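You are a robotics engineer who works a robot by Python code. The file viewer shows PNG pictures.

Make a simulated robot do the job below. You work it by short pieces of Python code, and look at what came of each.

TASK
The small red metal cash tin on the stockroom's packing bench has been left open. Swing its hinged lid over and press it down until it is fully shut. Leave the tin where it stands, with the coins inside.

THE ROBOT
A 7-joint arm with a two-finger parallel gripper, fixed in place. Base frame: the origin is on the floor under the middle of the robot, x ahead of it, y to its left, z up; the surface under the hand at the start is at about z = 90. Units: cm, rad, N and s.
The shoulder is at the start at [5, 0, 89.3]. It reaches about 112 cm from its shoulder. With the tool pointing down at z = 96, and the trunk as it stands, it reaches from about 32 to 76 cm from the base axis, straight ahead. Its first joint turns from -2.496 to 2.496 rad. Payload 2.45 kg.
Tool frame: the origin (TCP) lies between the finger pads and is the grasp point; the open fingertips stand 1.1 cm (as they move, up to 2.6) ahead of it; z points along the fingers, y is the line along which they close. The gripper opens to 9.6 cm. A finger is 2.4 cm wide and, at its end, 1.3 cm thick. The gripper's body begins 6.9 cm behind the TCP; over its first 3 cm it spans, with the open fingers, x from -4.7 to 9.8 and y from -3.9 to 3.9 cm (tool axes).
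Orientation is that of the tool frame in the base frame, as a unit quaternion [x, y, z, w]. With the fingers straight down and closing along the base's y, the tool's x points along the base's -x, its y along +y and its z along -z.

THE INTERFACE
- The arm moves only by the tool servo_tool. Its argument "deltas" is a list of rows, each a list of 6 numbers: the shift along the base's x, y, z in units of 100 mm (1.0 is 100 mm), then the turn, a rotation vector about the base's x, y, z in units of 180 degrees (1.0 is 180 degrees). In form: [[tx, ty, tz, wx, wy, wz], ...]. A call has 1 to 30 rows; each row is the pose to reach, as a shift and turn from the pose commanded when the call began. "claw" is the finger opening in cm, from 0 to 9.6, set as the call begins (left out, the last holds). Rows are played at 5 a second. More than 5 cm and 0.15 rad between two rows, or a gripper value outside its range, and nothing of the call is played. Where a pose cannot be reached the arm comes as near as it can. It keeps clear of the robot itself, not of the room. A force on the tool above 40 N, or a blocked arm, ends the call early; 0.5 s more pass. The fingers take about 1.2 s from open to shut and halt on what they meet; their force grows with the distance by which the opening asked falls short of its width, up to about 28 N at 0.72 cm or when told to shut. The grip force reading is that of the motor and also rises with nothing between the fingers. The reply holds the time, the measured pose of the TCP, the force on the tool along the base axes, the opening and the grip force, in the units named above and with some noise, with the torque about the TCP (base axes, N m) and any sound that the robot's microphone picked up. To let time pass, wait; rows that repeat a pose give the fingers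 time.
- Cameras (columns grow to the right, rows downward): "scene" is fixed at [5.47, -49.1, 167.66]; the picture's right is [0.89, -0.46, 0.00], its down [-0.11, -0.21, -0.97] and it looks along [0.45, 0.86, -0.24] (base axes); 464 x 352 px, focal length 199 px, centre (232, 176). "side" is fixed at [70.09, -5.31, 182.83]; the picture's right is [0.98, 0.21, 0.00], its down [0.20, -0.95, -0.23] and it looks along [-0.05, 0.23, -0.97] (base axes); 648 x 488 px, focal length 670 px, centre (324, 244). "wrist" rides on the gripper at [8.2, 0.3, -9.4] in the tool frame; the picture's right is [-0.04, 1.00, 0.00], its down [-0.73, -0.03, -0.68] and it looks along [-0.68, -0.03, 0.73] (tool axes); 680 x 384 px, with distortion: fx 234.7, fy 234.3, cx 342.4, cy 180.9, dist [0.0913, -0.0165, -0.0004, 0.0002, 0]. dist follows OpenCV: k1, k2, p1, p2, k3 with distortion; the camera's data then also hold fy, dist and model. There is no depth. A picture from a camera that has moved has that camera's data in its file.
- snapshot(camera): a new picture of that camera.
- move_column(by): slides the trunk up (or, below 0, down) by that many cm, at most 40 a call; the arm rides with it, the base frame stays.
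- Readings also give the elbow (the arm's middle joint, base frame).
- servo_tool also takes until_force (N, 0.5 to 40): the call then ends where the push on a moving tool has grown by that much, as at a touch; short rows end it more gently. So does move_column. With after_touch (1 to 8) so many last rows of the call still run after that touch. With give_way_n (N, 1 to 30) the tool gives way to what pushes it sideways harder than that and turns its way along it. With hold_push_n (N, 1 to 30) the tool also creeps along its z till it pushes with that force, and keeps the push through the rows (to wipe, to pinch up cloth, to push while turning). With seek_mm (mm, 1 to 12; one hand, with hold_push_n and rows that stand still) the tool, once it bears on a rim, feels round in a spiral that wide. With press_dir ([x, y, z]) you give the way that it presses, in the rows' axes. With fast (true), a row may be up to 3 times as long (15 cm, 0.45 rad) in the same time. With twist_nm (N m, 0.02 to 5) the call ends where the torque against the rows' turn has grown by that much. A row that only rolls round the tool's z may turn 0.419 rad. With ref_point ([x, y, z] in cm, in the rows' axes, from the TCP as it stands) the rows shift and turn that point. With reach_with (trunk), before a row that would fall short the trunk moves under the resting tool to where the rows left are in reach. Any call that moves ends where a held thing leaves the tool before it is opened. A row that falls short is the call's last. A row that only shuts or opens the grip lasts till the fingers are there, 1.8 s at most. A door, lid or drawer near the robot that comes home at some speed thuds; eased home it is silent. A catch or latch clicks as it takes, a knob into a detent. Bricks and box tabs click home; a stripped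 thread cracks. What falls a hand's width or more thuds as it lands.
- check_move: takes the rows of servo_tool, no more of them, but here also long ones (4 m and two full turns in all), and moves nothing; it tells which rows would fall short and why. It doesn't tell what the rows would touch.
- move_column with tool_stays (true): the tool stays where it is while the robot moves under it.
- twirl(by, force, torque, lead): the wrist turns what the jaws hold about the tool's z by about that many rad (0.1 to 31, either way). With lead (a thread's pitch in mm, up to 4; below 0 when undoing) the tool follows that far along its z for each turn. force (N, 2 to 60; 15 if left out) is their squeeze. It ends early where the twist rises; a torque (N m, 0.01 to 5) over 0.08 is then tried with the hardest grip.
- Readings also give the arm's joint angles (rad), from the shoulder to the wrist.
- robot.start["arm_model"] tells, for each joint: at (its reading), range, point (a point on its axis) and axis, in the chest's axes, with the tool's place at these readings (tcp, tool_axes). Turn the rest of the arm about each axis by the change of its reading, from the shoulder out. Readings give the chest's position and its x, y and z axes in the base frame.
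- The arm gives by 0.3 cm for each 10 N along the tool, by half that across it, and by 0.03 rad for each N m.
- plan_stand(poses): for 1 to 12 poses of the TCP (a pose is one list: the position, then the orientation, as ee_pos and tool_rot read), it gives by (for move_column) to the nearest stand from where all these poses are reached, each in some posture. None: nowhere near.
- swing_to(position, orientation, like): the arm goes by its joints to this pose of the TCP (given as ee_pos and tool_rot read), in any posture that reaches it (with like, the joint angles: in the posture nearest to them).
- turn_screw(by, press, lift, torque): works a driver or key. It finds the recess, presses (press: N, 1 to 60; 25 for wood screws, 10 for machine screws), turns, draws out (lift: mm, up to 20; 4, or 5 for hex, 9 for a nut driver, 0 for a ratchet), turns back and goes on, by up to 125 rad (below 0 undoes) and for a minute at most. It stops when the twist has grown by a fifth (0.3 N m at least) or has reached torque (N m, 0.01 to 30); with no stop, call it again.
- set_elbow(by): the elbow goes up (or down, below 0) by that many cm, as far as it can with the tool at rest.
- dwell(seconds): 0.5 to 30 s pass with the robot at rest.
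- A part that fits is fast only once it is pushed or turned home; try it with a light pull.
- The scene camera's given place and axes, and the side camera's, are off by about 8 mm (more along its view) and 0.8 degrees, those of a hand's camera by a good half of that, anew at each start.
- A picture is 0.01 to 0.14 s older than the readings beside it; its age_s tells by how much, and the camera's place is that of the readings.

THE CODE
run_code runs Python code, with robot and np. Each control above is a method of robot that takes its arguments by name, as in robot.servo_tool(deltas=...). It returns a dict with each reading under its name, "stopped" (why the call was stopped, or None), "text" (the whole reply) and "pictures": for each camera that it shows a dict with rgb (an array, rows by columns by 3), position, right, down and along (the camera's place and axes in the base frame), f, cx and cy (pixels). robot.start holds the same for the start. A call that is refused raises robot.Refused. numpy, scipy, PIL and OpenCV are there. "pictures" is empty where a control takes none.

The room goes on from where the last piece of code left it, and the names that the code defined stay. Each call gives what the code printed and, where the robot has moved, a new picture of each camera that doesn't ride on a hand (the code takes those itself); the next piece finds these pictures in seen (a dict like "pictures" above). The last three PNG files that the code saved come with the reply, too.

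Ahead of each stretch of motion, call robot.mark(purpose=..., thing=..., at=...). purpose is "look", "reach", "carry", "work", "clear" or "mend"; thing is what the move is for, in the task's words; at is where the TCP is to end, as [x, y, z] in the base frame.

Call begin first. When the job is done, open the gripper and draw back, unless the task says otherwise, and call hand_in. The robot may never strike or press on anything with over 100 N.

Request:
begin()

```text
The code runs in /workdir/runs/start0.
time: 0.0
ee_pos: [46.29, 17.74, 125.47]
tool_rot: [0.0, 1.0, 0.0, 0.001]
force: [0.1, -0.1, -0.5]
torque: [-0.01, 0.0, -0.04]
opening: 9.6
grip_force: 0.1
joint angles: [-0.304, 0.105, -0.045, 0.19, 0.099, 0.686, 0.38]
elbow: [24.86, 9.2, 147.08]
trunk travel left (down, up): [-55.3, 8.7]
chest position: [0.1, 0.01, 97.8]
chest axes: [[1.0, 0.0002, 0.0], [-0.0002, 1.0, -0.0002], [0.0, 0.0002, 1.0]]
at 0 s; pictures: scene, side
```

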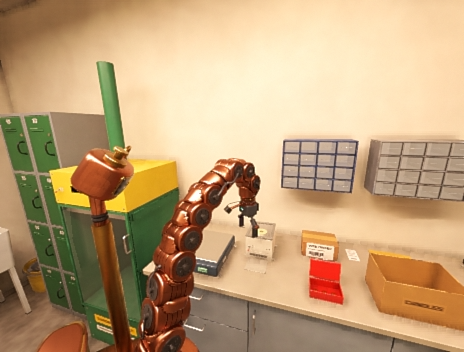

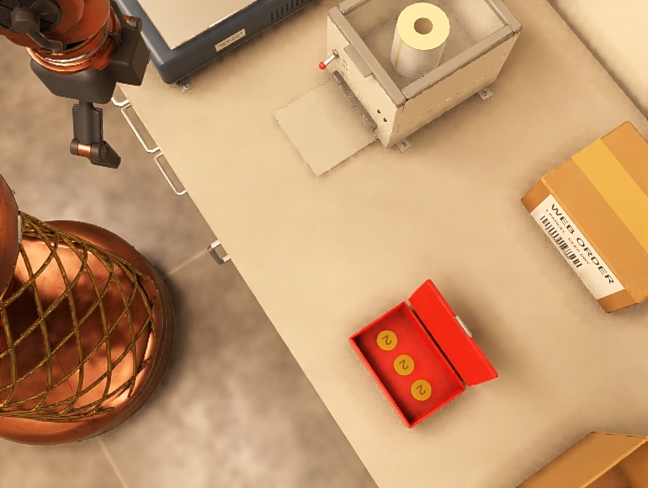

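```python
from PIL import Image
import cv2
print(robot.start.keys())
for k,v in robot.start['pictures'].items():
    print(k,{a:b for a,b in v.items() if a!='rgb'})
print(robot.start['arm_model'])
s=robot.snapshot(camera='side')['pictures']['side']
c=robot.snapshot(camera='scene')['pictures']['scene']
w=robot.snapshot(camera='wrist')['pictures']['wrist']
print({a:b for a,b in w.items() if a!='rgb'})
def crop(p,box,sc,name):
    im=Image.fromarray(p['rgb'] if isinstance(p,dict) else p).crop(box)
    im=im.resize((im.width*sc,im.height*sc),Image.BICUBIC); im.save(name)
crop(s,(330,260,520,450),5,'s.png')
crop(c,(290,245,370,315),12,'c.png')
crop(w,(0,0,680,384),2,'w.png')
```

```text
dict_keys(['stopped', 'text', 'time', 'ee_pos', 'tool_rot', 'force', 'torque', 'opening', 'grip_force', 'joint angles', 'elbow', 'trunk travel left (down, up)', 'chest position', 'chest axes', 'pictures', 'arm_model'])
scene {'position': array([  5.47, -49.1 , 167.66]), 'right': array([ 0.8876, -0.4606,  0.    ]), 'down': array([-0.1104, -0.2128, -0.9708]), 'along': array([ 0.4472,  0.8617, -0.2397]), 'f': 199.4, 'cx': 232.0, 'cy': 176.0, 'age_s': 0.079}
wrist {'position': array([ 38.02,  18.02, 134.82]), 'right': array([4.110e-02, 9.991e-01, 5.000e-04]), 'down': array([ 0.7332, -0.0306,  0.6794]), 'along': array([ 0.6787, -0.0276, -0.7338]), 'f': 234.7, 'cx': 342.4, 'cy': 180.9, 'fy': 234.3, 'dist': array([ 0.0913, -0.0165, -0.0004,  0.0002,  0.    ]), 'model': 'radial', 'age_s': 0.066}
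side {'position': array([ 70.09,  -5.31, 182.83]), 'right': array([0.978 , 0.2087, 0.    ]), 'down': array([ 0.2031, -0.9517, -0.2301]), 'along': array([-0.048 ,  0.225 , -0.9732]), 'f': 670.4, 'cx': 324.0, 'cy': 244.0, 'age_s': 0.067}
{'at': [-0.30439, 0.10455, -0.04608, 0.19111, 0.09931, 0.68661, 0.37961], 'range': [[-2.46091, 2.46091], [-0.41888, 0.64577], [-0.62832, 0.62832], [-0.29671, 0.64577], [-2.86234, 2.86234], [-0.68068, 0.68068], [-3.00197, 3.00197]], 'point': [[5.0, -0.01, -8.49], [7.07, 0.63, 13.76], [11.08, 2.23, 27.01], [25.01, 9.12, 49.39], [30.72, 11.4, 52.67], [46.24, 17.6, 48.82], [46.25, 17.6, 42.82]], 'axis': [[0.0, 0.0002, -1.0], [-0.8992, 2.8621, 0.0004], [1.8149, 0.5703, -0.617], [-1.3023, 3.7659, -0.3497], [0.8197, 0.3271, 0.4702], [-1.1121, 2.7862, 0.0003], [0.0006, 0.0003, -1.0]], 'slides': [False, False, False, False, False, False, False], 'tcp': [46.26, 17.61, 27.66], 'tool_axes': [[-1.0, -0.0001, -0.0006], [-0.0001, 1.0, 0.0003], [0.0006, 0.0003, -1.0]]}
{'position': array([ 38.02,  18.02, 134.82]), 'right': array([4.110e-02, 9.991e-01, 5.000e-04]), 'down': array([ 0.7332, -0.0306,  0.6794]), 'along': array([ 0.6787, -0.0276, -0.7338]), 'f': 234.7, 'cx': 342.4, 'cy': 180.9, 'fy': 234.3, 'dist': array([ 0.0913, -0.0165, -0.0004,  0.0002,  0.    ]), 'model': 'radial', 'age_s': 0.066}
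at 0 s; pictures: s.png, c.png, w.png
```

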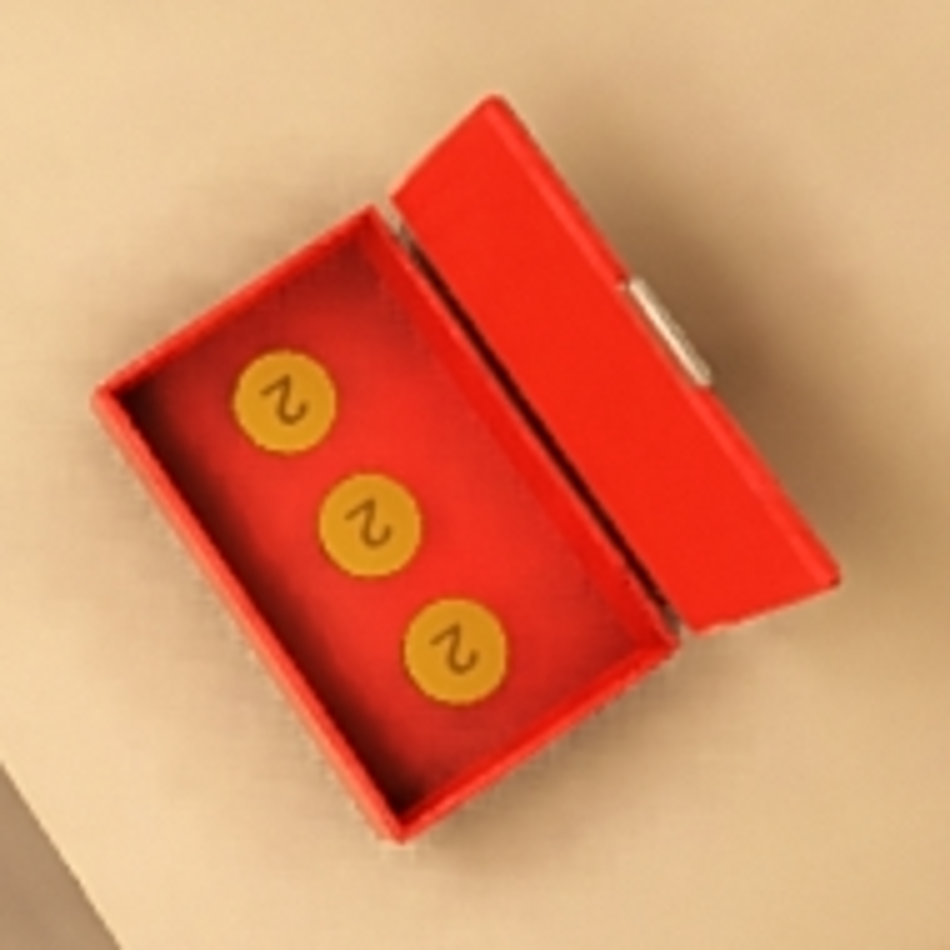

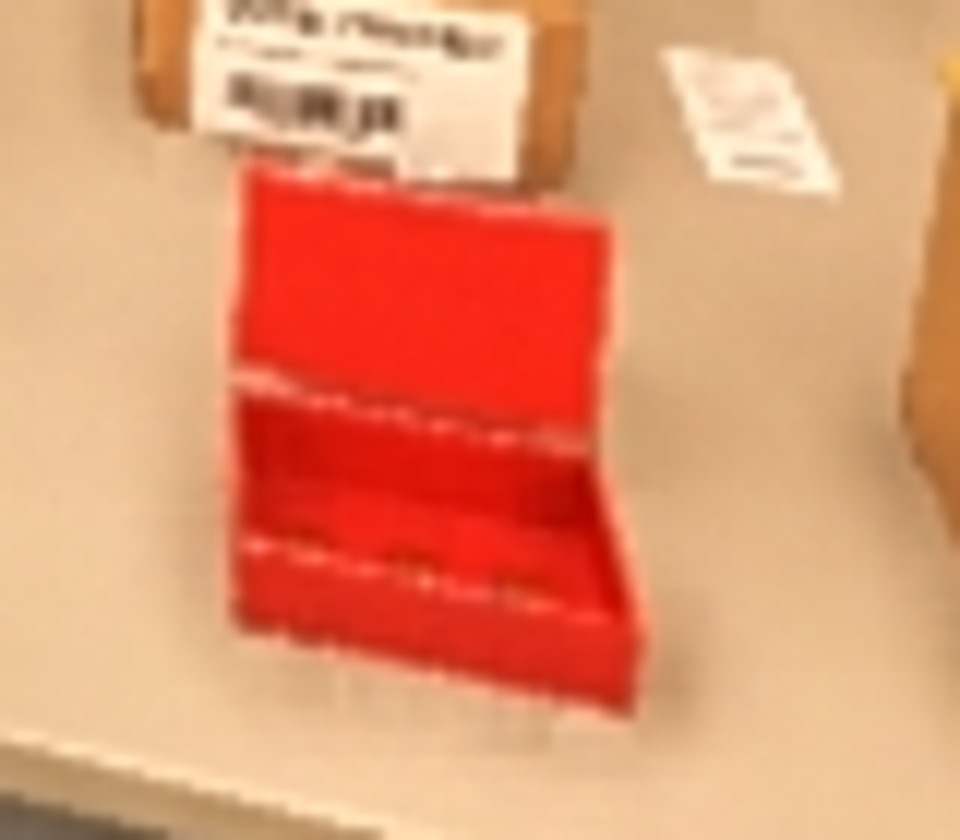

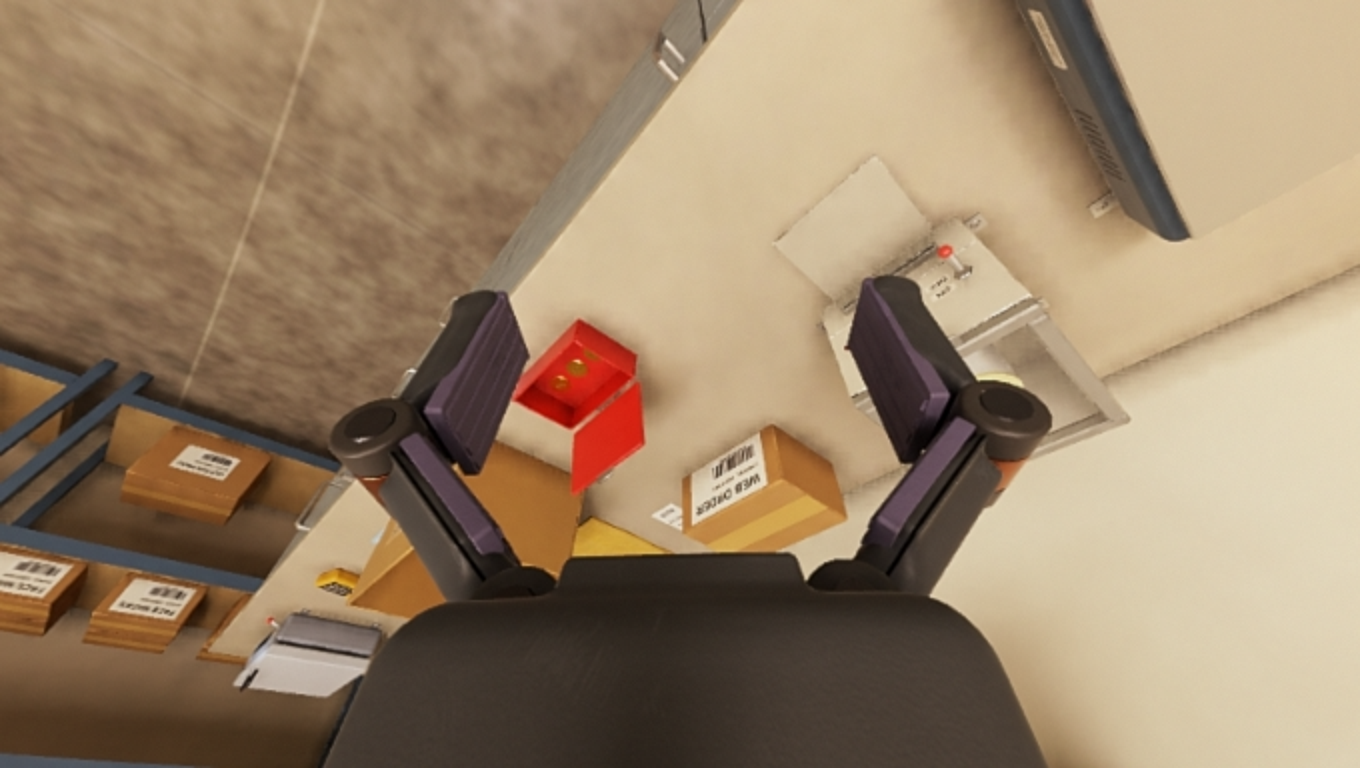

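```python
def avg(cam,n=6):
    ps=[robot.snapshot(camera=cam)['pictures'][cam] for i in range(n)]
    p=dict(ps[-1]); p['rgb']=np.mean([q['rgb'].astype(float) for q in ps],0).round().astype(np.uint8); return p
s0=avg('side');c0=avg('scene');w0=avg('wrist')
crop(w0,(245,150,335,255),10,'w.png')
crop(c0,(290,245,370,315),12,'c.png')
crop(c0,(130,130,464,352),4,'c2.png')
def ray(p,u,v):
    if 'dist' in p:
        K=np.array([[p['f'],0,p['cx']],[0,p['fy'],p['cy']],[0,0,1]])
        x,y=cv2.undistortPoints(np.array([[[u,v]]],float),K,np.array(p['dist']))[0,0]
    else:
        x=(u-p['cx'])/p['f']; y=(v-p['cy'])/p['f']
    d=x*np.array(p['right'])+y*np.array(p['down'])+np.array(p['along'])
    return np.array(p['position']),d/np.linalg.norm(d)
def tri(rs):
    A=np.zeros((3,3));b=np.zeros(3)
    for o,d in rs:
        M=np.eye(3)-np.outer(d,d);A+=M;b+=M@o
    X=np.linalg.solve(A,b)
    return X,[round(float(np.linalg.norm(np.cross(X-o,d))),2) for o,d in rs]
def onz(r,z):
    o,d=r; return o+d*(z-o[2])/d[2]
S=dict(FL=(93,397),BL=(374,204),BR=(682,645),FR=(402,845),LTL=(495,93),LTR=(841,578),LBL=(391,196),LBR=(692,634))
C=dict(FL=(238,540),BL=(238,390),BR=(597,455),FR=(643,625),LTL=(245,162),LTR=(612,220))
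for k in C:
    print(k,tri([ray(s0,330+S[k][0]/5,260+S[k][1]/5),ray(c0,290+C[k][0]/12,245+C[k][1]/12)]))
```

```text
FL (array([71.90775903,  2.64592377, 95.04635225]), [0.63, 0.63])
BL (array([78.3798834 ,  8.88940511, 94.64181504]), [1.02, 1.02])
BR (array([88.09589593, -0.59064359, 94.8022873 ]), [0.88, 0.88])
FR (array([81.86929048, -6.86846275, 94.96791476]), [0.77, 0.77])
LTL (array([ 79.83782586,  10.69442739, 103.79806469]), [0.86, 0.86])
LTR (array([ 89.62036988,   1.10496833, 103.9708657 ]), [0.88, 0.88])
at 0 s; pictures: w.png, c.png, c2.png
```

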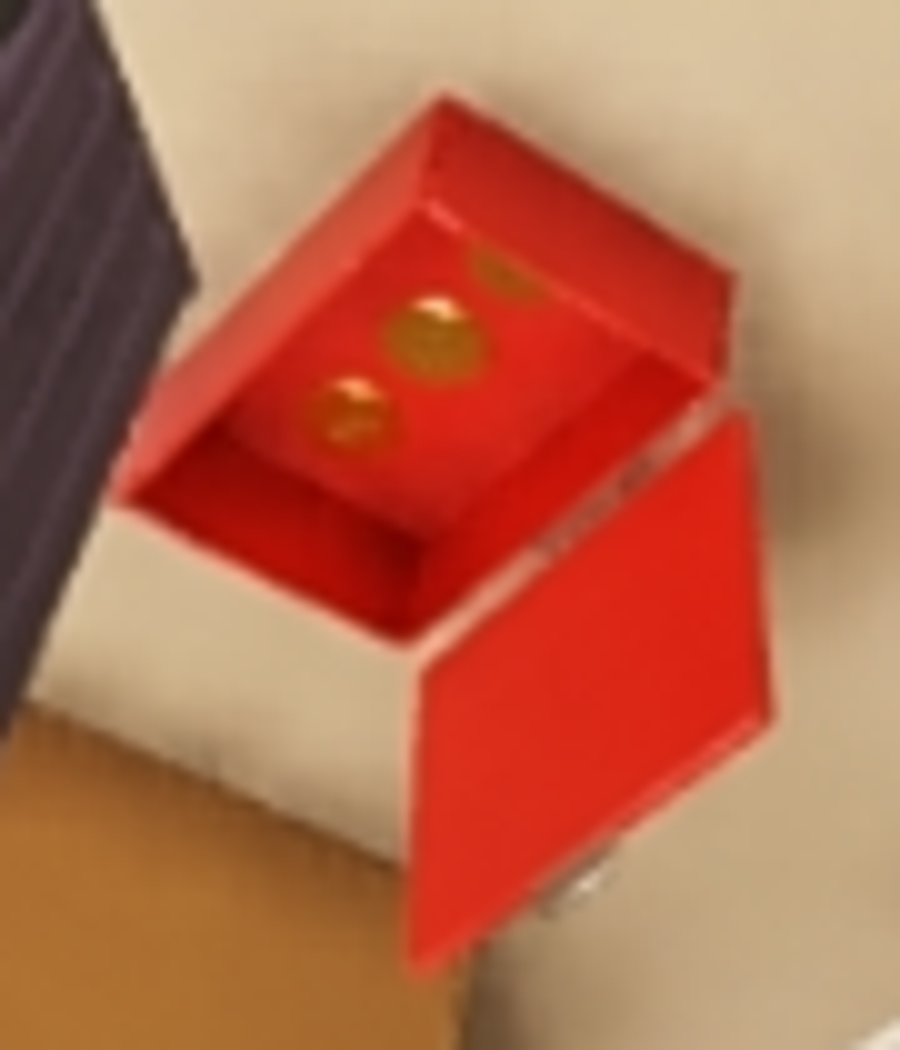

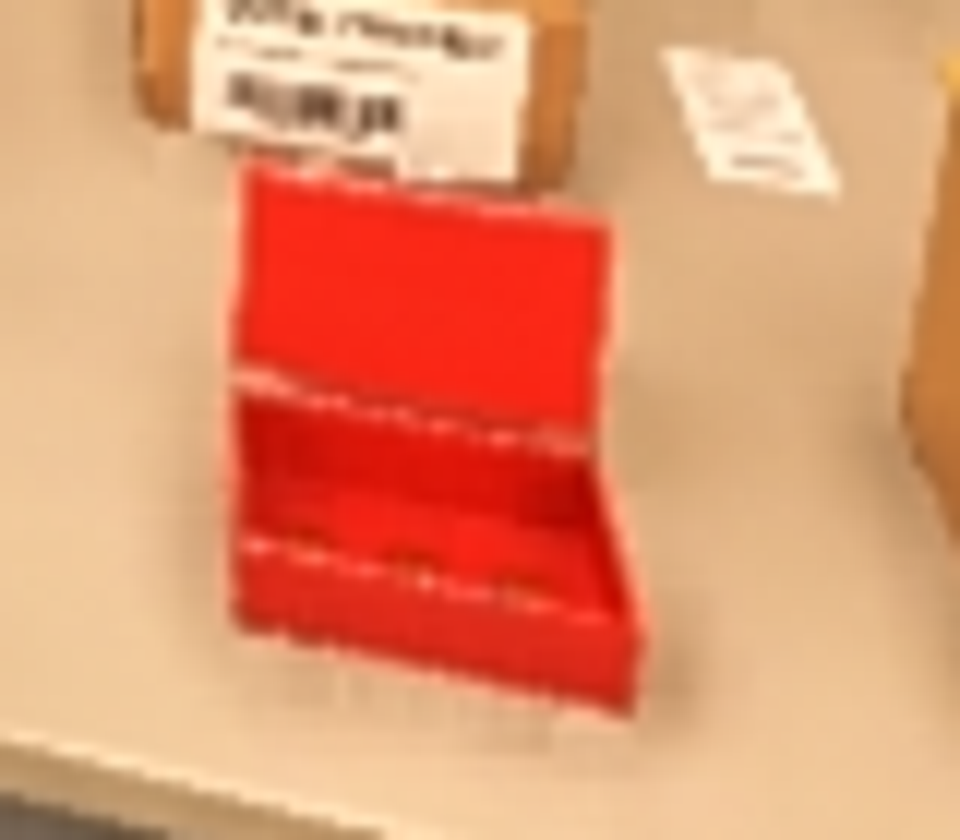

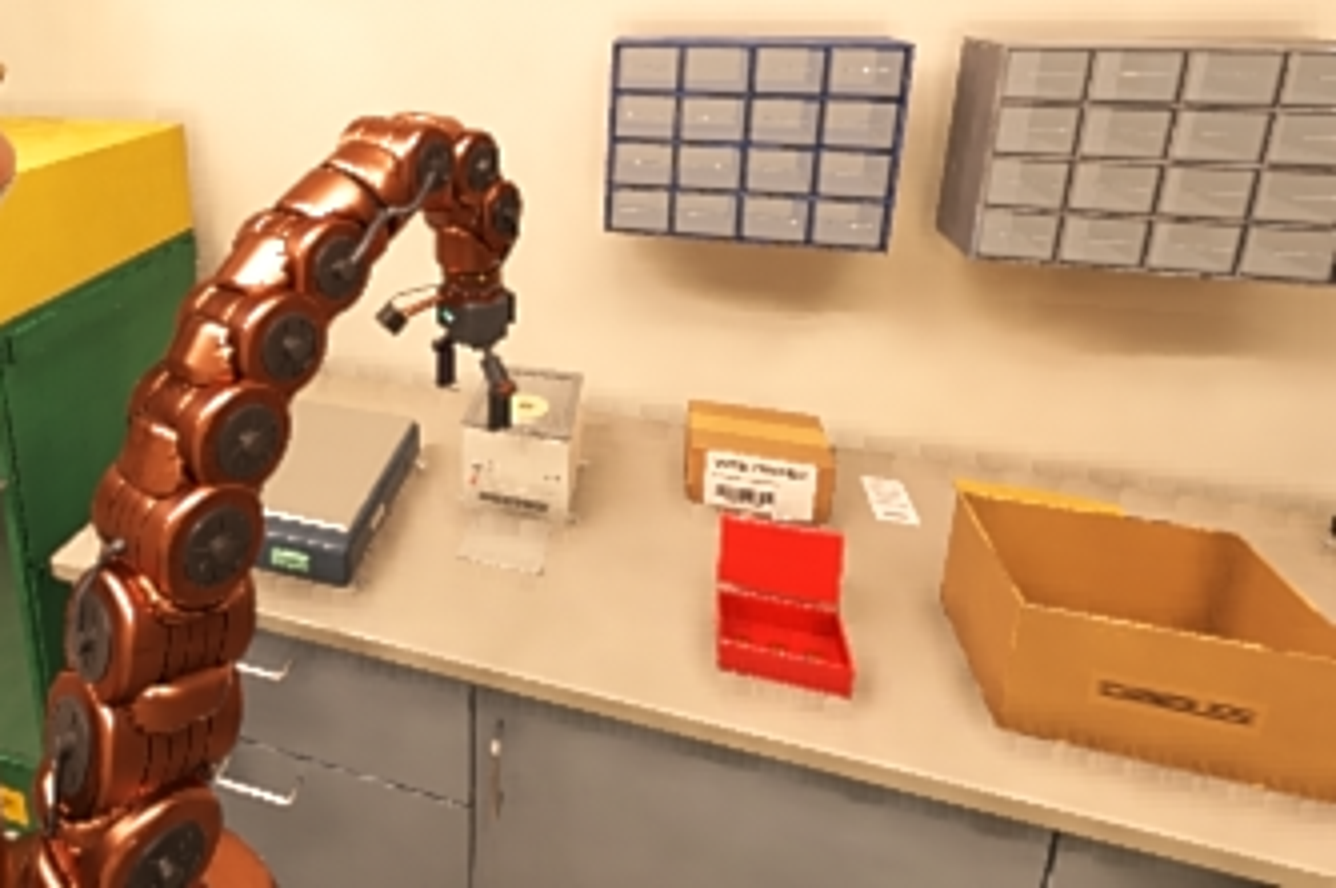

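```python
W=dict(FL=(425,203),BL=(725,385),BR=(405,650),FR=(110,500),LTL=(777,722),LTR=(412,980),LBL=(748,410),LBR=(420,675),FL0=(443,90),BL0=(738,272))
C.update(FL0=(236,625),FR0=(635,715))
def rs(k,which='swc'):
    r=[]
    if k in S and 's' in which: r.append(ray(s0,330+S[k][0]/5,260+S[k][1]/5))
    if k in W and 'w' in which: r.append(ray(w0,245+W[k][0]/10,150+W[k][1]/10))
    if k in C and 'c' in which: r.append(ray(c0,290+C[k][0]/12,245+C[k][1]/12))
    return r
np.set_printoptions(precision=2,suppress=True)
for k in S: print(k,tri(rs(k,'sw')),tri(rs(k)))
for k in ['FL0','BL0']: print(k,onz(rs(k,'w')[0],90))
for k in ['FL0','FR0']: print(k,onz(rs(k,'c')[0],90))
# neighbours
print('parcel',onz(ray(s0,521,200),90),onz(ray(s0,608,312),90), tri([ray(s0,541,180),ray(w0,765/2+0,538/2)]))
print('carton',tri([ray(s0,593,432),ray(c0,130+957/4,130+487/4)]), onz(ray(c0,130+998/4,130+725/4),90),onz(ray(c0,130+940/4,130+600/4),90))
```

```text
FL (array([71.81,  3.73, 93.88]), [0.5, 0.5]) (array([72.33,  3.37, 93.84]), [0.76, 0.74, 1.01])
BL (array([77.98, 10.09, 93.94]), [0.24, 0.24]) (array([78.78,  9.59, 93.55]), [0.92, 0.63, 1.35])
BR (array([87.87,  0.34, 93.85]), [0.14, 0.14]) (array([88.55, -0.13, 93.75]), [0.79, 0.51, 1.18])
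FR (array([81.75, -6.04, 93.61]), [0.23, 0.23]) (array([82.29, -6.44, 93.76]), [0.7, 0.61, 1.14])
LTL (array([ 79.53,  11.8 , 103.  ]), [0.21, 0.21]) (array([ 80.24,  11.38, 102.82]), [0.8, 0.58, 1.17])
LTR (array([ 89.38,   1.98, 103.06]), [0.06, 0.06]) (array([ 90.07,   1.53, 103.03]), [0.8, 0.46, 1.15])
LBL (array([78.4 , 10.48, 94.32]), [0.39, 0.39]) (array([78.4 , 10.48, 94.32]), [0.39, 0.39])
LBR (array([87.99,  0.73, 94.58]), [0.26, 0.26]) (array([87.99,  0.73, 94.58]), [0.26, 0.26])
FL0 [71.83  3.98 90.  ]
BL0 [77.93 10.35 90.  ]
FL0 [73.45  2.7  90.  ]
FR0 [83.49 -7.09 90.  ]
parcel [91.99 28.48 90.  ] [106.13  14.89  90.  ] (array([ 89.52,  24.77, 108.81]), [0.23, 0.23])
carton (array([ 99.11,  -4.15, 110.69]), [2.04, 2.04]) [ 94.43 -16.53  90.  ] [107.66  -2.93  90.  ]
at 0 s; pictures: none, as the robot has not moved
```

```python
from scipy.spatial.transform import Rotation as R, Slerp
H=np.array([83.1,5.2,94.1]); ang=np.deg2rad(45.5)
n=np.array([np.cos(ang),np.sin(ang),0]); h=np.array([-n[1],n[0],0]); Z=np.array([0,0,1.])
R0=R.from_quat([0,1,0,0])
def ori(yaw,tilt,tdir=5):
    a=np.deg2rad(tdir); ax=np.array([np.sin(a),-np.cos(a),0])
    return R.from_rotvec(ax*np.deg2rad(tilt))*R.from_euler('z',yaw,degrees=True)*R0
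def row(p0,r0,p,r):
    return list((np.array(p)-p0)/10)+list((r*r0.inv()).as_rotvec()/np.pi)
p0=np.array(robot.start['ee_pos']); r0=R.from_quat(robot.start['tool_rot'])
for tilt in [0,10,15,20,25,30]:
    r=ori(45.5,tilt); z=r.apply([0,0,1])
    tips=[H+6*n+13*Z,H+6*n+7*Z,H-3*n+6*Z,H-7.5*n+0*Z]
    ps=[t-2.6*z for t in tips]
    print(tilt,z)
    print(robot.plan_stand(poses=[list(p)+list(r.as_quat()) for p in ps])['text'])
    print(robot.check_move(deltas=[row(p0,r0,p,r) for p in ps])['text'])
```

```text
0 [ 0.  0. -1.]
by: None
would fall short: row 1, 2, 3, 4 (row 1: joint 6 at its end (1 is at the shoulder); short by 37.7 cm and 0.663 rad; the last pose is in reach with the trunk moved by 5.0 cm; with reach_with the robot looks for a place from which the rows are in reach)
10 [ 0.17  0.02 -0.98]
by: None
would fall short: row 1, 2, 3 (row 1: joint 6 at its end (1 is at the shoulder); short by 24.7 cm and 0.454 rad; another posture of the arm reaches the last pose; with reach_with the robot looks for a place from which the rows are in reach)
15 [ 0.26  0.02 -0.97]
by: None
would fall short: row 1, 2, 3 (row 1: joint 6 at its end (1 is at the shoulder); short by 17.6 cm and 0.332 rad; another posture of the arm reaches the last pose; with reach_with the robot looks for a place from which the rows are in reach)
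20 [ 0.34  0.03 -0.94]
by: None
would fall short: row 1, 2 (row 1: joint 6 at its end (1 is at the shoulder); short by 11.5 cm and 0.227 rad; another posture of the arm reaches the last pose; with reach_with the robot looks for a place from which the rows are in reach)
25 [ 0.42  0.04 -0.91]
by: None
would fall short: row 1, 2 (row 1: the arm can't take that pose from this posture; short by 5.7 cm and 0.122 rad; another posture of the arm reaches the last pose; with reach_with the robot looks for a place from which the rows are in reach)
30 [ 0.5   0.04 -0.87]
by: 0.0
every row is in reach
at 0 s; pictures: scene, side
```

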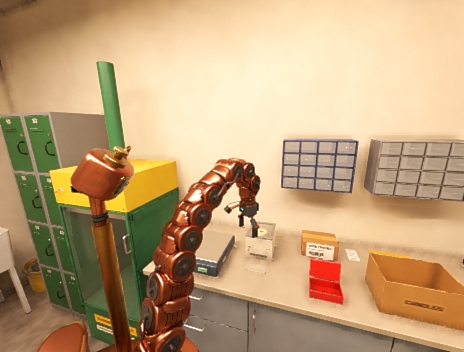

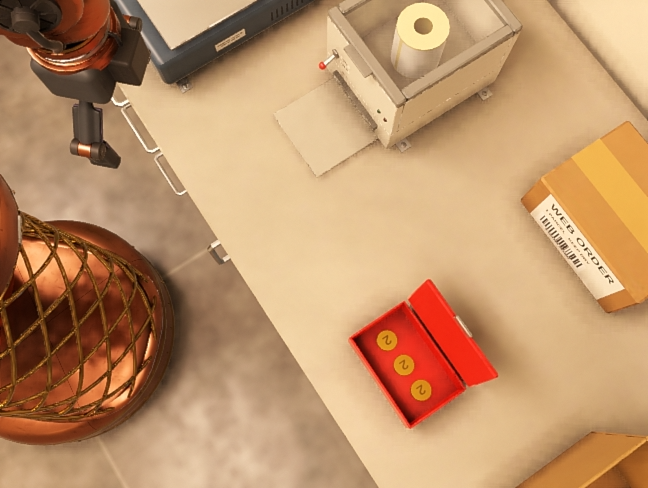

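```python
def ori2(tn,th):
    # lean: tips toward +n by tn, toward -h by th (deg)
    return R.from_rotvec(-h*np.deg2rad(tn))*R.from_rotvec(-n*np.deg2rad(th))*R.from_euler('z',np.rad2deg(ang),degrees=True)*R0
print(ori2(10,0).apply([0,0,1]),ori2(0,10).apply([0,0,1]))
for off in [0,2.5]:
  for tn,th in [(0,30),(0,40),(5,30),(5,35),(10,25),(10,30),(10,35),(15,20),(15,25),(15,30),(20,15),(20,20),(20,25)]:
    r=ori2(tn,th); z=r.apply([0,0,1])
    tips=[H+6*n+12*Z,H+6*n+7*Z,H-3*n+6*Z,H-7.5*n+0*Z]
    ps=[t+off*h-2.6*z for t in tips]
    print(off,tn,th,z,robot.plan_stand(poses=[list(p)+list(r.as_quat()) for p in ps])['text'],robot.check_move(deltas=[row(p0,r0,p,r) for p in ps])['text'][:140])
```

```text
[ 0.12  0.12 -0.98] [ 0.12 -0.12 -0.98]
0 0 30 [ 0.36 -0.35 -0.87] by: None would fall short: row 1, 2 (row 1: joint 6 at its end (1 is at the shoulder); short by 17.2 cm and 0.367 rad; another posture of the arm rea
0 0 40 [ 0.46 -0.45 -0.77] by: None would fall short: row 1, 2 (row 1: the arm can't take that pose from this posture; short by 8.6 cm and 0.209 rad; another posture of the arm
0 5 30 [ 0.41 -0.3  -0.86] by: None would fall short: row 1, 2 (row 1: joint 6 at its end (1 is at the shoulder); short by 10.7 cm and 0.227 rad; another posture of the arm rea
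0 5 35 [ 0.46 -0.35 -0.82] by: None would fall short: row 1, 2 (row 1: the arm can't take that pose from this posture; short by 6.7 cm and 0.14 rad; another posture of the arm 
0 10 25 [ 0.41 -0.18 -0.89] by: None would fall short: row 1, 2 (row 1: joint 6 at its end (1 is at the shoulder); short by 8.4 cm and 0.175 rad; another posture of the arm reac
0 10 30 [ 0.46 -0.24 -0.85] by: None would fall short: row 1 (row 1: the arm can't take that pose from this posture; short by 4.7 cm and 0.105 rad; another posture of the arm re
0 10 35 [ 0.51 -0.3  -0.81] by: None every row is in reach
0 15 20 [ 0.41 -0.07 -0.91] by: None would fall short: row 1, 2, 4 (row 1: the arm can't take that pose from this posture; short by 6.3 cm and 0.105 rad; another posture of the 
0 15 25 [ 0.47 -0.13 -0.88] by: None would fall short: row 1 (row 1: the arm can't take that pose from this posture; short by 2.6 cm and 0.052 rad; another posture of the arm re
0 15 30 [ 0.51 -0.19 -0.84] by: 0.0 every row is in reach
0 20 15 [ 0.42  0.05 -0.91] by: None would fall short: row 1 (row 1: the arm can't take that pose from this posture; short by 4.8 cm and 0.087 rad; another posture of the arm re
0 20 20 [ 0.47 -0.01 -0.88] by: None would fall short: row 1 (row 1: the arm can't take that pose from this posture; short by 1.1 cm and 0.017 rad; another posture of the arm re
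0 20 25 [ 0.52 -0.08 -0.85] by: 0.0 every row is in reach
2.5 0 30 [ 0.36 -0.35 -0.87] by: None would fall short: row 1, 2 (row 1: joint 6 at its end (1 is at the shoulder); short by 13.5 cm and 0.297 rad; another posture of the arm rea
2.5 0 40 [ 0.46 -0.45 -0.77] by: None would fall short: row 1 (row 1: the arm can't take that pose from this posture; short by 4.8 cm and 0.122 rad; another posture of the arm re
2.5 5 30 [ 0.41 -0.3  -0.86] by: None would fall short: row 1, 2 (row 1: joint 6 at its end (1 is at the shoulder); short by 7.1 cm and 0.157 rad; another posture of the arm reac
2.5 5 35 [ 0.46 -0.35 -0.82] by: None would fall short: row 1 (row 1: the arm can't take that pose from this posture; short by 2.5 cm and 0.052 rad; another posture of the arm re
2.5 10 25 [ 0.41 -0.18 -0.89] by: None would fall short: row 1 (row 1: the arm can't take that pose from this posture; short by 4.8 cm and 0.105 rad; another posture of the arm re
2.5 10 30 [ 0.46 -0.24 -0.85] by: None would fall short: row 1 (row 1: the arm can't take that pose from this posture; short by 0.8 cm and 0.017 rad; another posture of the arm re
2.5 10 35 [ 0.51 -0.3  -0.81] by: 0.0 every row is in reach
2.5 15 20 [ 0.41 -0.07 -0.91] by: None would fall short: row 1 (row 1: the arm can't take that pose from this posture; short by 3.0 cm and 0.052 rad; another posture of the arm re
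2.5 15 25 [ 0.47 -0.13 -0.88] by: 0.0 every row is in reach
2.5 15 30 [ 0.51 -0.19 -0.84] by: 0.0 every row is in reach
2.5 20 15 [ 0.42  0.05 -0.91] by: None would fall short: row 1 (row 1: the arm can't take that pose from this posture; short by 1.0 cm and 0.017 rad; another posture of the arm re
2.5 20 20 [ 0.47 -0.01 -0.88] by: 0.0 every row is in reach
2.5 20 25 [ 0.52 -0.08 -0.85] by: 0.0 every row is in reach
at 0 s; pictures: scene, side
```

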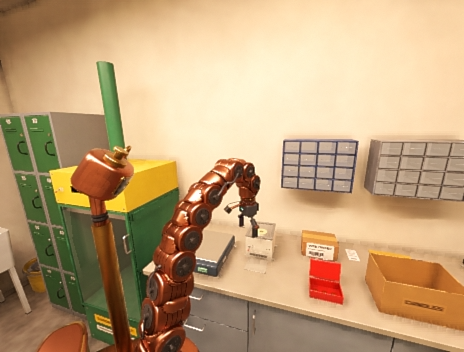

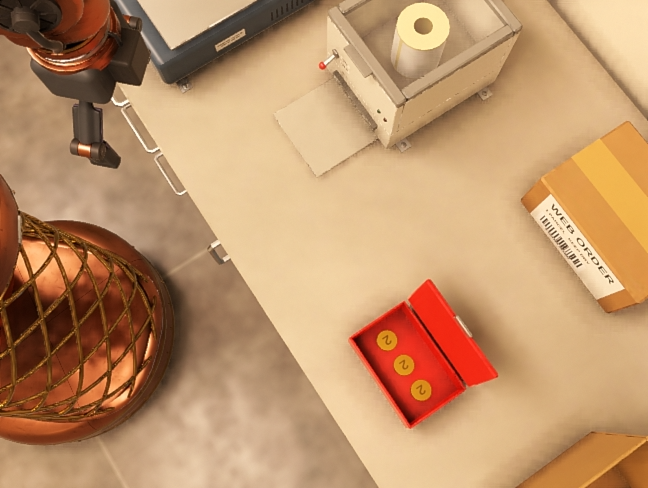

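```python
cmd_p=p0.copy(); cmd_r=r0
def show(o):
    print({k:o[k] for k in ['stopped','time','ee_pos','tool_rot','force','torque','opening','joint angles']})
    print(o['text'])
def line(p1,r1,N,ease=True):
    sl=Slerp([0,1],R.concatenate([cmd_r,r1])); out=[]
    for i in range(1,N+1):
        t=i/N; t=0.5-0.5*np.cos(np.pi*t) if ease else t
        out.append((cmd_p+(p1-cmd_p)*t,sl(min(t,1))))
    return out
def rows(poses): return [[float(x) for x in row(cmd_p,cmd_r,p,r)] for p,r in poses]
def play(poses,**kw):
    global cmd_p,cmd_r
    o=robot.servo_tool(deltas=rows(poses),**kw)
    if o['stopped']: cmd_p=np.array(o['ee_pos']); cmd_r=R.from_quat(o['tool_rot'])
    else: cmd_p,cmd_r=poses[-1]
    print(o['stopped']);print(o['text']); return o
rA=ori2(13,31); zA=rA.apply([0,0,1])
pA=H+5.3*n+12*Z+3*h-2.6*zA
P=line(pA,rA,16)
chk=robot.check_move(deltas=rows(P))['text']; print(chk,pA)
if 'every row' in chk:
    robot.mark(purpose='reach',thing='the hinged lid of the red cash tin',at=[float(x) for x in pA])
    o=play(P,claw=0)
    w1=avg('wrist'); s1=avg('side'); c1=avg('scene')
    crop(w1,(0,0,680,384),2,'w.png'); crop(s1,(330,220,530,450),4,'s.png'); crop(c1,(270,200,370,315),8,'c.png')
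```

```text
every row is in reach [ 83.37  11.66 108.27]
None
time: 3.7
ee_pos: [83.39, 11.41, 108.23]
tool_rot: [-0.343, 0.895, -0.204, 0.201]
force: [0.8, 0.8, -0.1]
torque: [0.02, -0.05, 0.0]
opening: 0.0
grip_force: 18.0
joint angles: [-0.061, 0.365, -0.138, 0.038, -0.264, 0.483, -0.424]
elbow: [48.35, 10.91, 126.74]
joints allow a turn about the tool's z of: [3.665, -2.443]
trunk travel left (down, up): [-55.3, 8.7]
chest position: [0.1, 0.01, 97.8]
chest axes: [[1.0, 0.0, 0.0], [0.0, 1.0, -0.0002], [0.0, 0.0002, 1.0]]
at 4 s; pictures: scene, side, w.png, s.png, c.png
```

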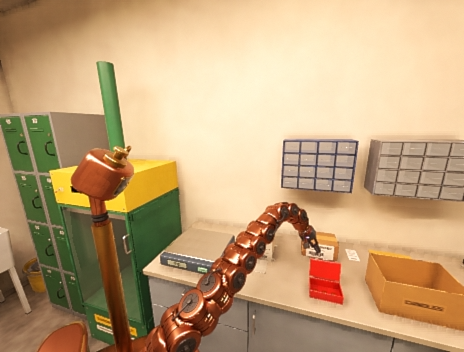

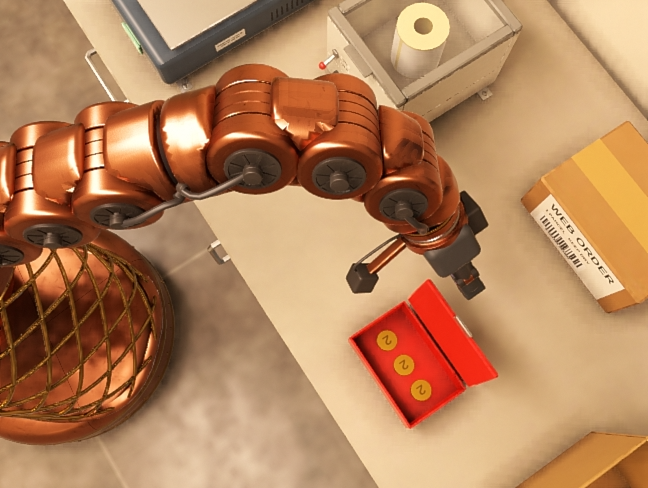

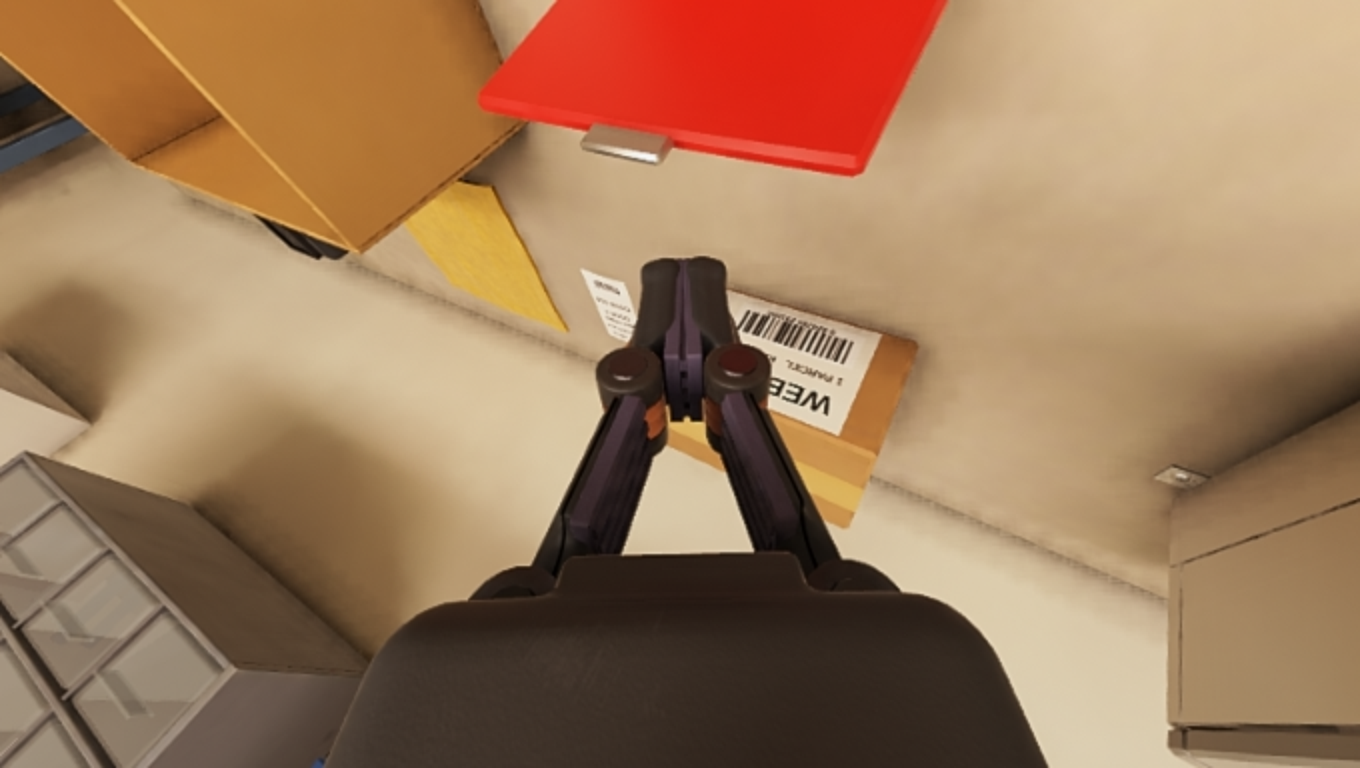

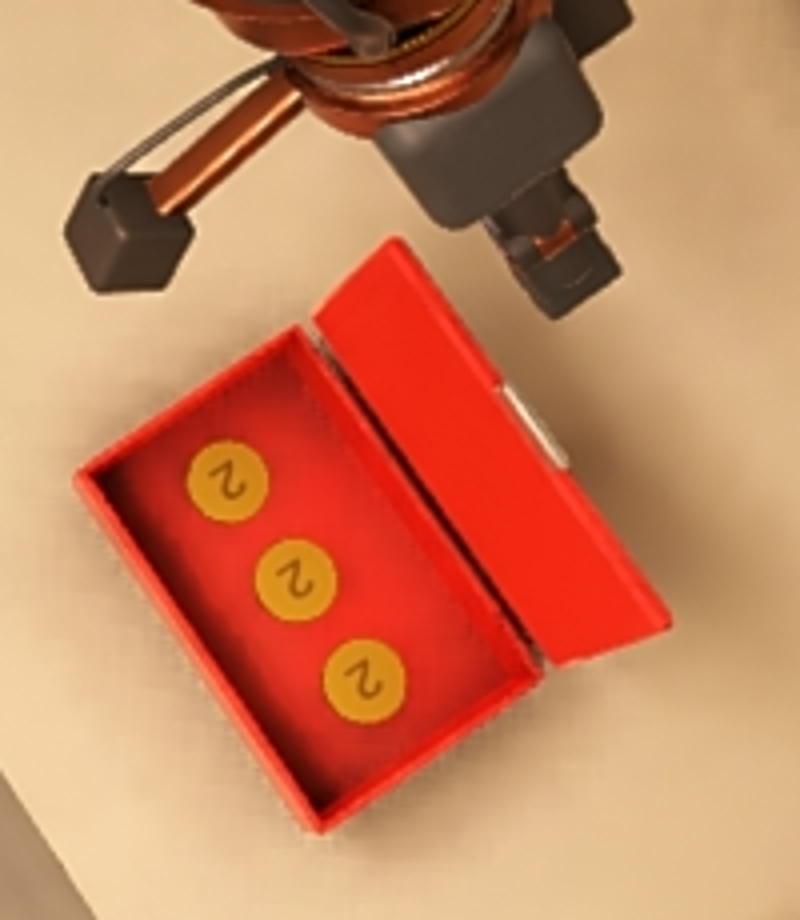

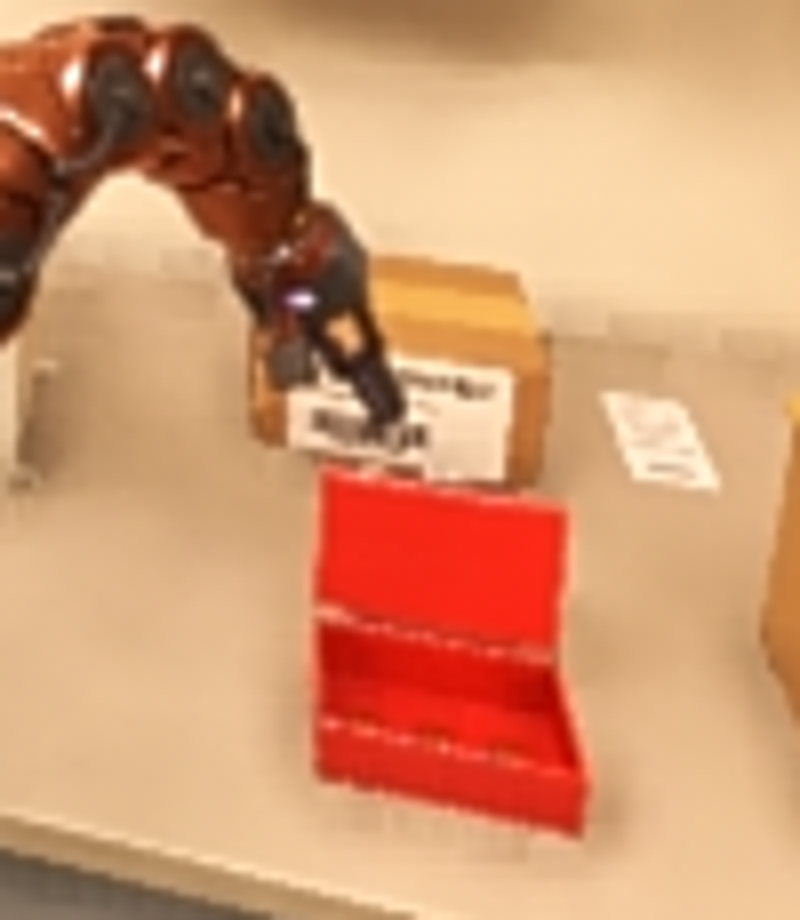

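```python
def proj(p,X):
    d=np.array(X)-p['position']; x=d@p['right']/(d@p['along']); y=d@p['down']/(d@p['along'])
    if 'dist' in p:
        k=p['dist']; r2=x*x+y*y; f=1+k[0]*r2+k[1]*r2*r2; x*=f;y*=f
    return np.array([p['cx']+p['f']*x,p['cy']+p.get('fy',p['f'])*y])
def loc(X): d=X-H; return np.array([d@n,d@h,d[2]])
W1=dict(LTL=(861,174),LTR=(481,107))
for k in W1:
    r1=ray(w1,W1[k][0]/2,W1[k][1]/2)
    for wh in ['w','s','sw','swc']:
        X,e=tri([r1]*3+rs(k,wh)); print(k,wh,X,loc(X),e)
pe=np.array(o['ee_pos']); re=R.from_quat(o['tool_rot'])
for t in [(1.2,-1.3,2.6),(-1.2,-1.3,2.6),(1.2,1.3,2.6),(1.2,0,2.6),(1.2,0,2.0),(1.2,0,1.5)]:
    X=pe+re.apply(t); print(t,loc(X),(proj(s1,X)-[330,220])*4,proj(w1,X)*2,(proj(c1,X)-[270,200])*8)
for a,b in [((660,165),(637,277)),((582,148),(712,380))]:
    X,e=tri([ray(w1,a[0]/2,a[1]/2),ray(s0,330+b[0]/5,260+b[1]/5)]);print('tab',loc(X),e)
```

```text
LTL w [ 80.37  11.98 102.59] [2.92 6.7  8.49] [0.05, 0.05, 0.05, 0.14]
LTL s [ 79.29  11.42 104.33] [ 1.76  7.08 10.23] [0.04, 0.04, 0.04, 0.11]
LTL sw [ 79.77  11.78 103.23] [2.36 6.98 9.13] [0.18, 0.18, 0.18, 0.4, 0.33]
LTL swc [ 80.18  11.64 102.92] [2.55 6.59 8.82] [0.26, 0.26, 0.26, 0.71, 0.38, 1.39]
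LTR w [96.48 -0.23 98.8 ] [  5.51 -13.35   4.7 ] [0.04, 0.04, 0.04, 0.11]
LTR s [ 89.42   2.17 103.42] [ 2.27 -6.63  9.32] [0.1, 0.1, 0.1, 0.31]
LTR sw [ 89.44   2.14 103.33] [ 2.26 -6.66  9.23] [0.16, 0.16, 0.16, 0.27, 0.25]
LTR swc [ 90.31   1.75 102.84] [ 2.6  -7.56  8.74] [0.2, 0.2, 0.2, 0.9, 0.28, 1.2]
(1.2, -1.3, 2.6) [ 3.8   1.69 12.35] [574.42 333.23] [637.2  249.46] [386.88 417.96]
(-1.2, -1.3, 2.6) [ 6.14  1.69 12.87] [644.46 285.76] [645.39 315.52] [383.79 389.4 ]
(1.2, 1.3, 2.6) [ 4.1   3.92 11.04] [527.71 271.14] [726.78 246.21] [346.41 427.04]
(1.2, 0, 2.6) [ 3.95  2.81 11.69] [550.8  301.84] [681.87 247.93] [366.52 422.53]
(1.2, 0, 2.0) [ 3.84  3.12 12.19] [544.92 292.41] [681.78 258.77] [362.23 415.71]
(1.2, 0, 1.5) [ 3.74  3.37 12.61] [539.97 284.46] [681.7  268.34] [358.63 410.01]
tab [ 2.03  1.69 10.59] [0.21, 0.21]
tab [ 2.12 -1.24 10.42] [0.2, 0.2]
at 4 s; pictures: none, as the robot has not moved
```

```python
Kt=np.array([1.2,1.2,2.3]); hK=3.8
def poseK(kn,kz,r): return (H+kn*n+hK*h+kz*Z-r.apply(Kt),r)
def arc(th):
    t=np.deg2rad(th); u=np.array([-np.cos(t),np.sin(t)]); m=np.array([np.sin(t),np.cos(t)])
    if th>=77:
        f=np.array([-np.sin(np.deg2rad(13)),np.cos(np.deg2rad(13))])
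        K=9.3*u+0.3*m-2.0*f; r=ori2(13,31)
    else:
        K=7.3*u+0.3*m; a=min(1,(77-th)/65); r=ori2(13-3*a,31-19*a)
    return poseK(K[0],K[1],r)
pB,rB=poseK(3.7,7.0,rA)
P1=line(pB,rB,5)
ths=[106,102,97,92,87,81,75,69,63,58,55]
P2=[arc(t) for t in ths]; P3=[arc(t) for t in [45,35,25,15,5,0,-8]]
chk=robot.check_move(deltas=rows(P1+P2+P3))['text']; print(chk)
if 'every row' in chk:
    robot.mark(purpose='reach',thing='the back of the hinged lid of the red cash tin',at=[float(x) for x in pB])
    o=play(P1)
    w2=robot.snapshot(camera='wrist')['pictures']['wrist']
    if not o['stopped'] and np.linalg.norm(o['force'])<3:
        robot.mark(purpose='work',thing='swing the hinged lid of the red cash tin over',at=[float(x) for x in P2[-1][0]])
        o=play(P2)
    w3=avg('wrist'); s3=avg('side'); c3=avg('scene')
    Image.fromarray(np.vstack([w2['rgb'],w3['rgb']])).resize((1020,1152)).save('w.png'); crop(s3,(310,220,530,450),4,'s.png'); crop(c3,(270,200,370,315),8,'c.png')
```

```text
every row is in reach
None
time: 5.1
ee_pos: [83.24, 10.89, 103.79]
tool_rot: [-0.343, 0.895, -0.204, 0.202]
force: [0.3, 0.3, 0.2]
torque: [0.01, -0.01, 0.0]
opening: 0.0
grip_force: 18.0
joint angles: [-0.054, 0.346, -0.141, 0.106, -0.257, 0.412, -0.37]
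elbow: [47.69, 10.75, 126.35]
joints allow a turn about the tool's z of: [3.665, -2.618]
trunk travel left (down, up): [-55.3, 8.7]
chest position: [0.1, 0.01, 97.8]
chest axes: [[1.0, 0.0, 0.0], [0.0, 1.0, -0.0001], [0.0, 0.0001, 1.0]]
None
time: 7.8
ee_pos: [78.11, 5.28, 103.02]
tool_rot: [-0.358, 0.904, -0.154, 0.175]
force: [-0.5, 0.3, 0.4]
torque: [-0.03, -0.01, 0.01]
opening: 0.0
grip_force: 17.7
joint angles: [-0.07, 0.276, -0.063, 0.209, -0.166, 0.356, -0.52]
elbow: [45.05, 6.4, 130.84]
joints allow a turn about the tool's z of: [3.491, -2.443]
trunk travel left (down, up): [-55.3, 8.7]
chest position: [0.11, 0.01, 97.8]
chest axes: [[1.0, 0.0, -0.0001], [0.0, 1.0, -0.0001], [0.0001, 0.0001, 1.0]]
at 8 s; pictures: scene, side, w.png, s.png, c.png
```

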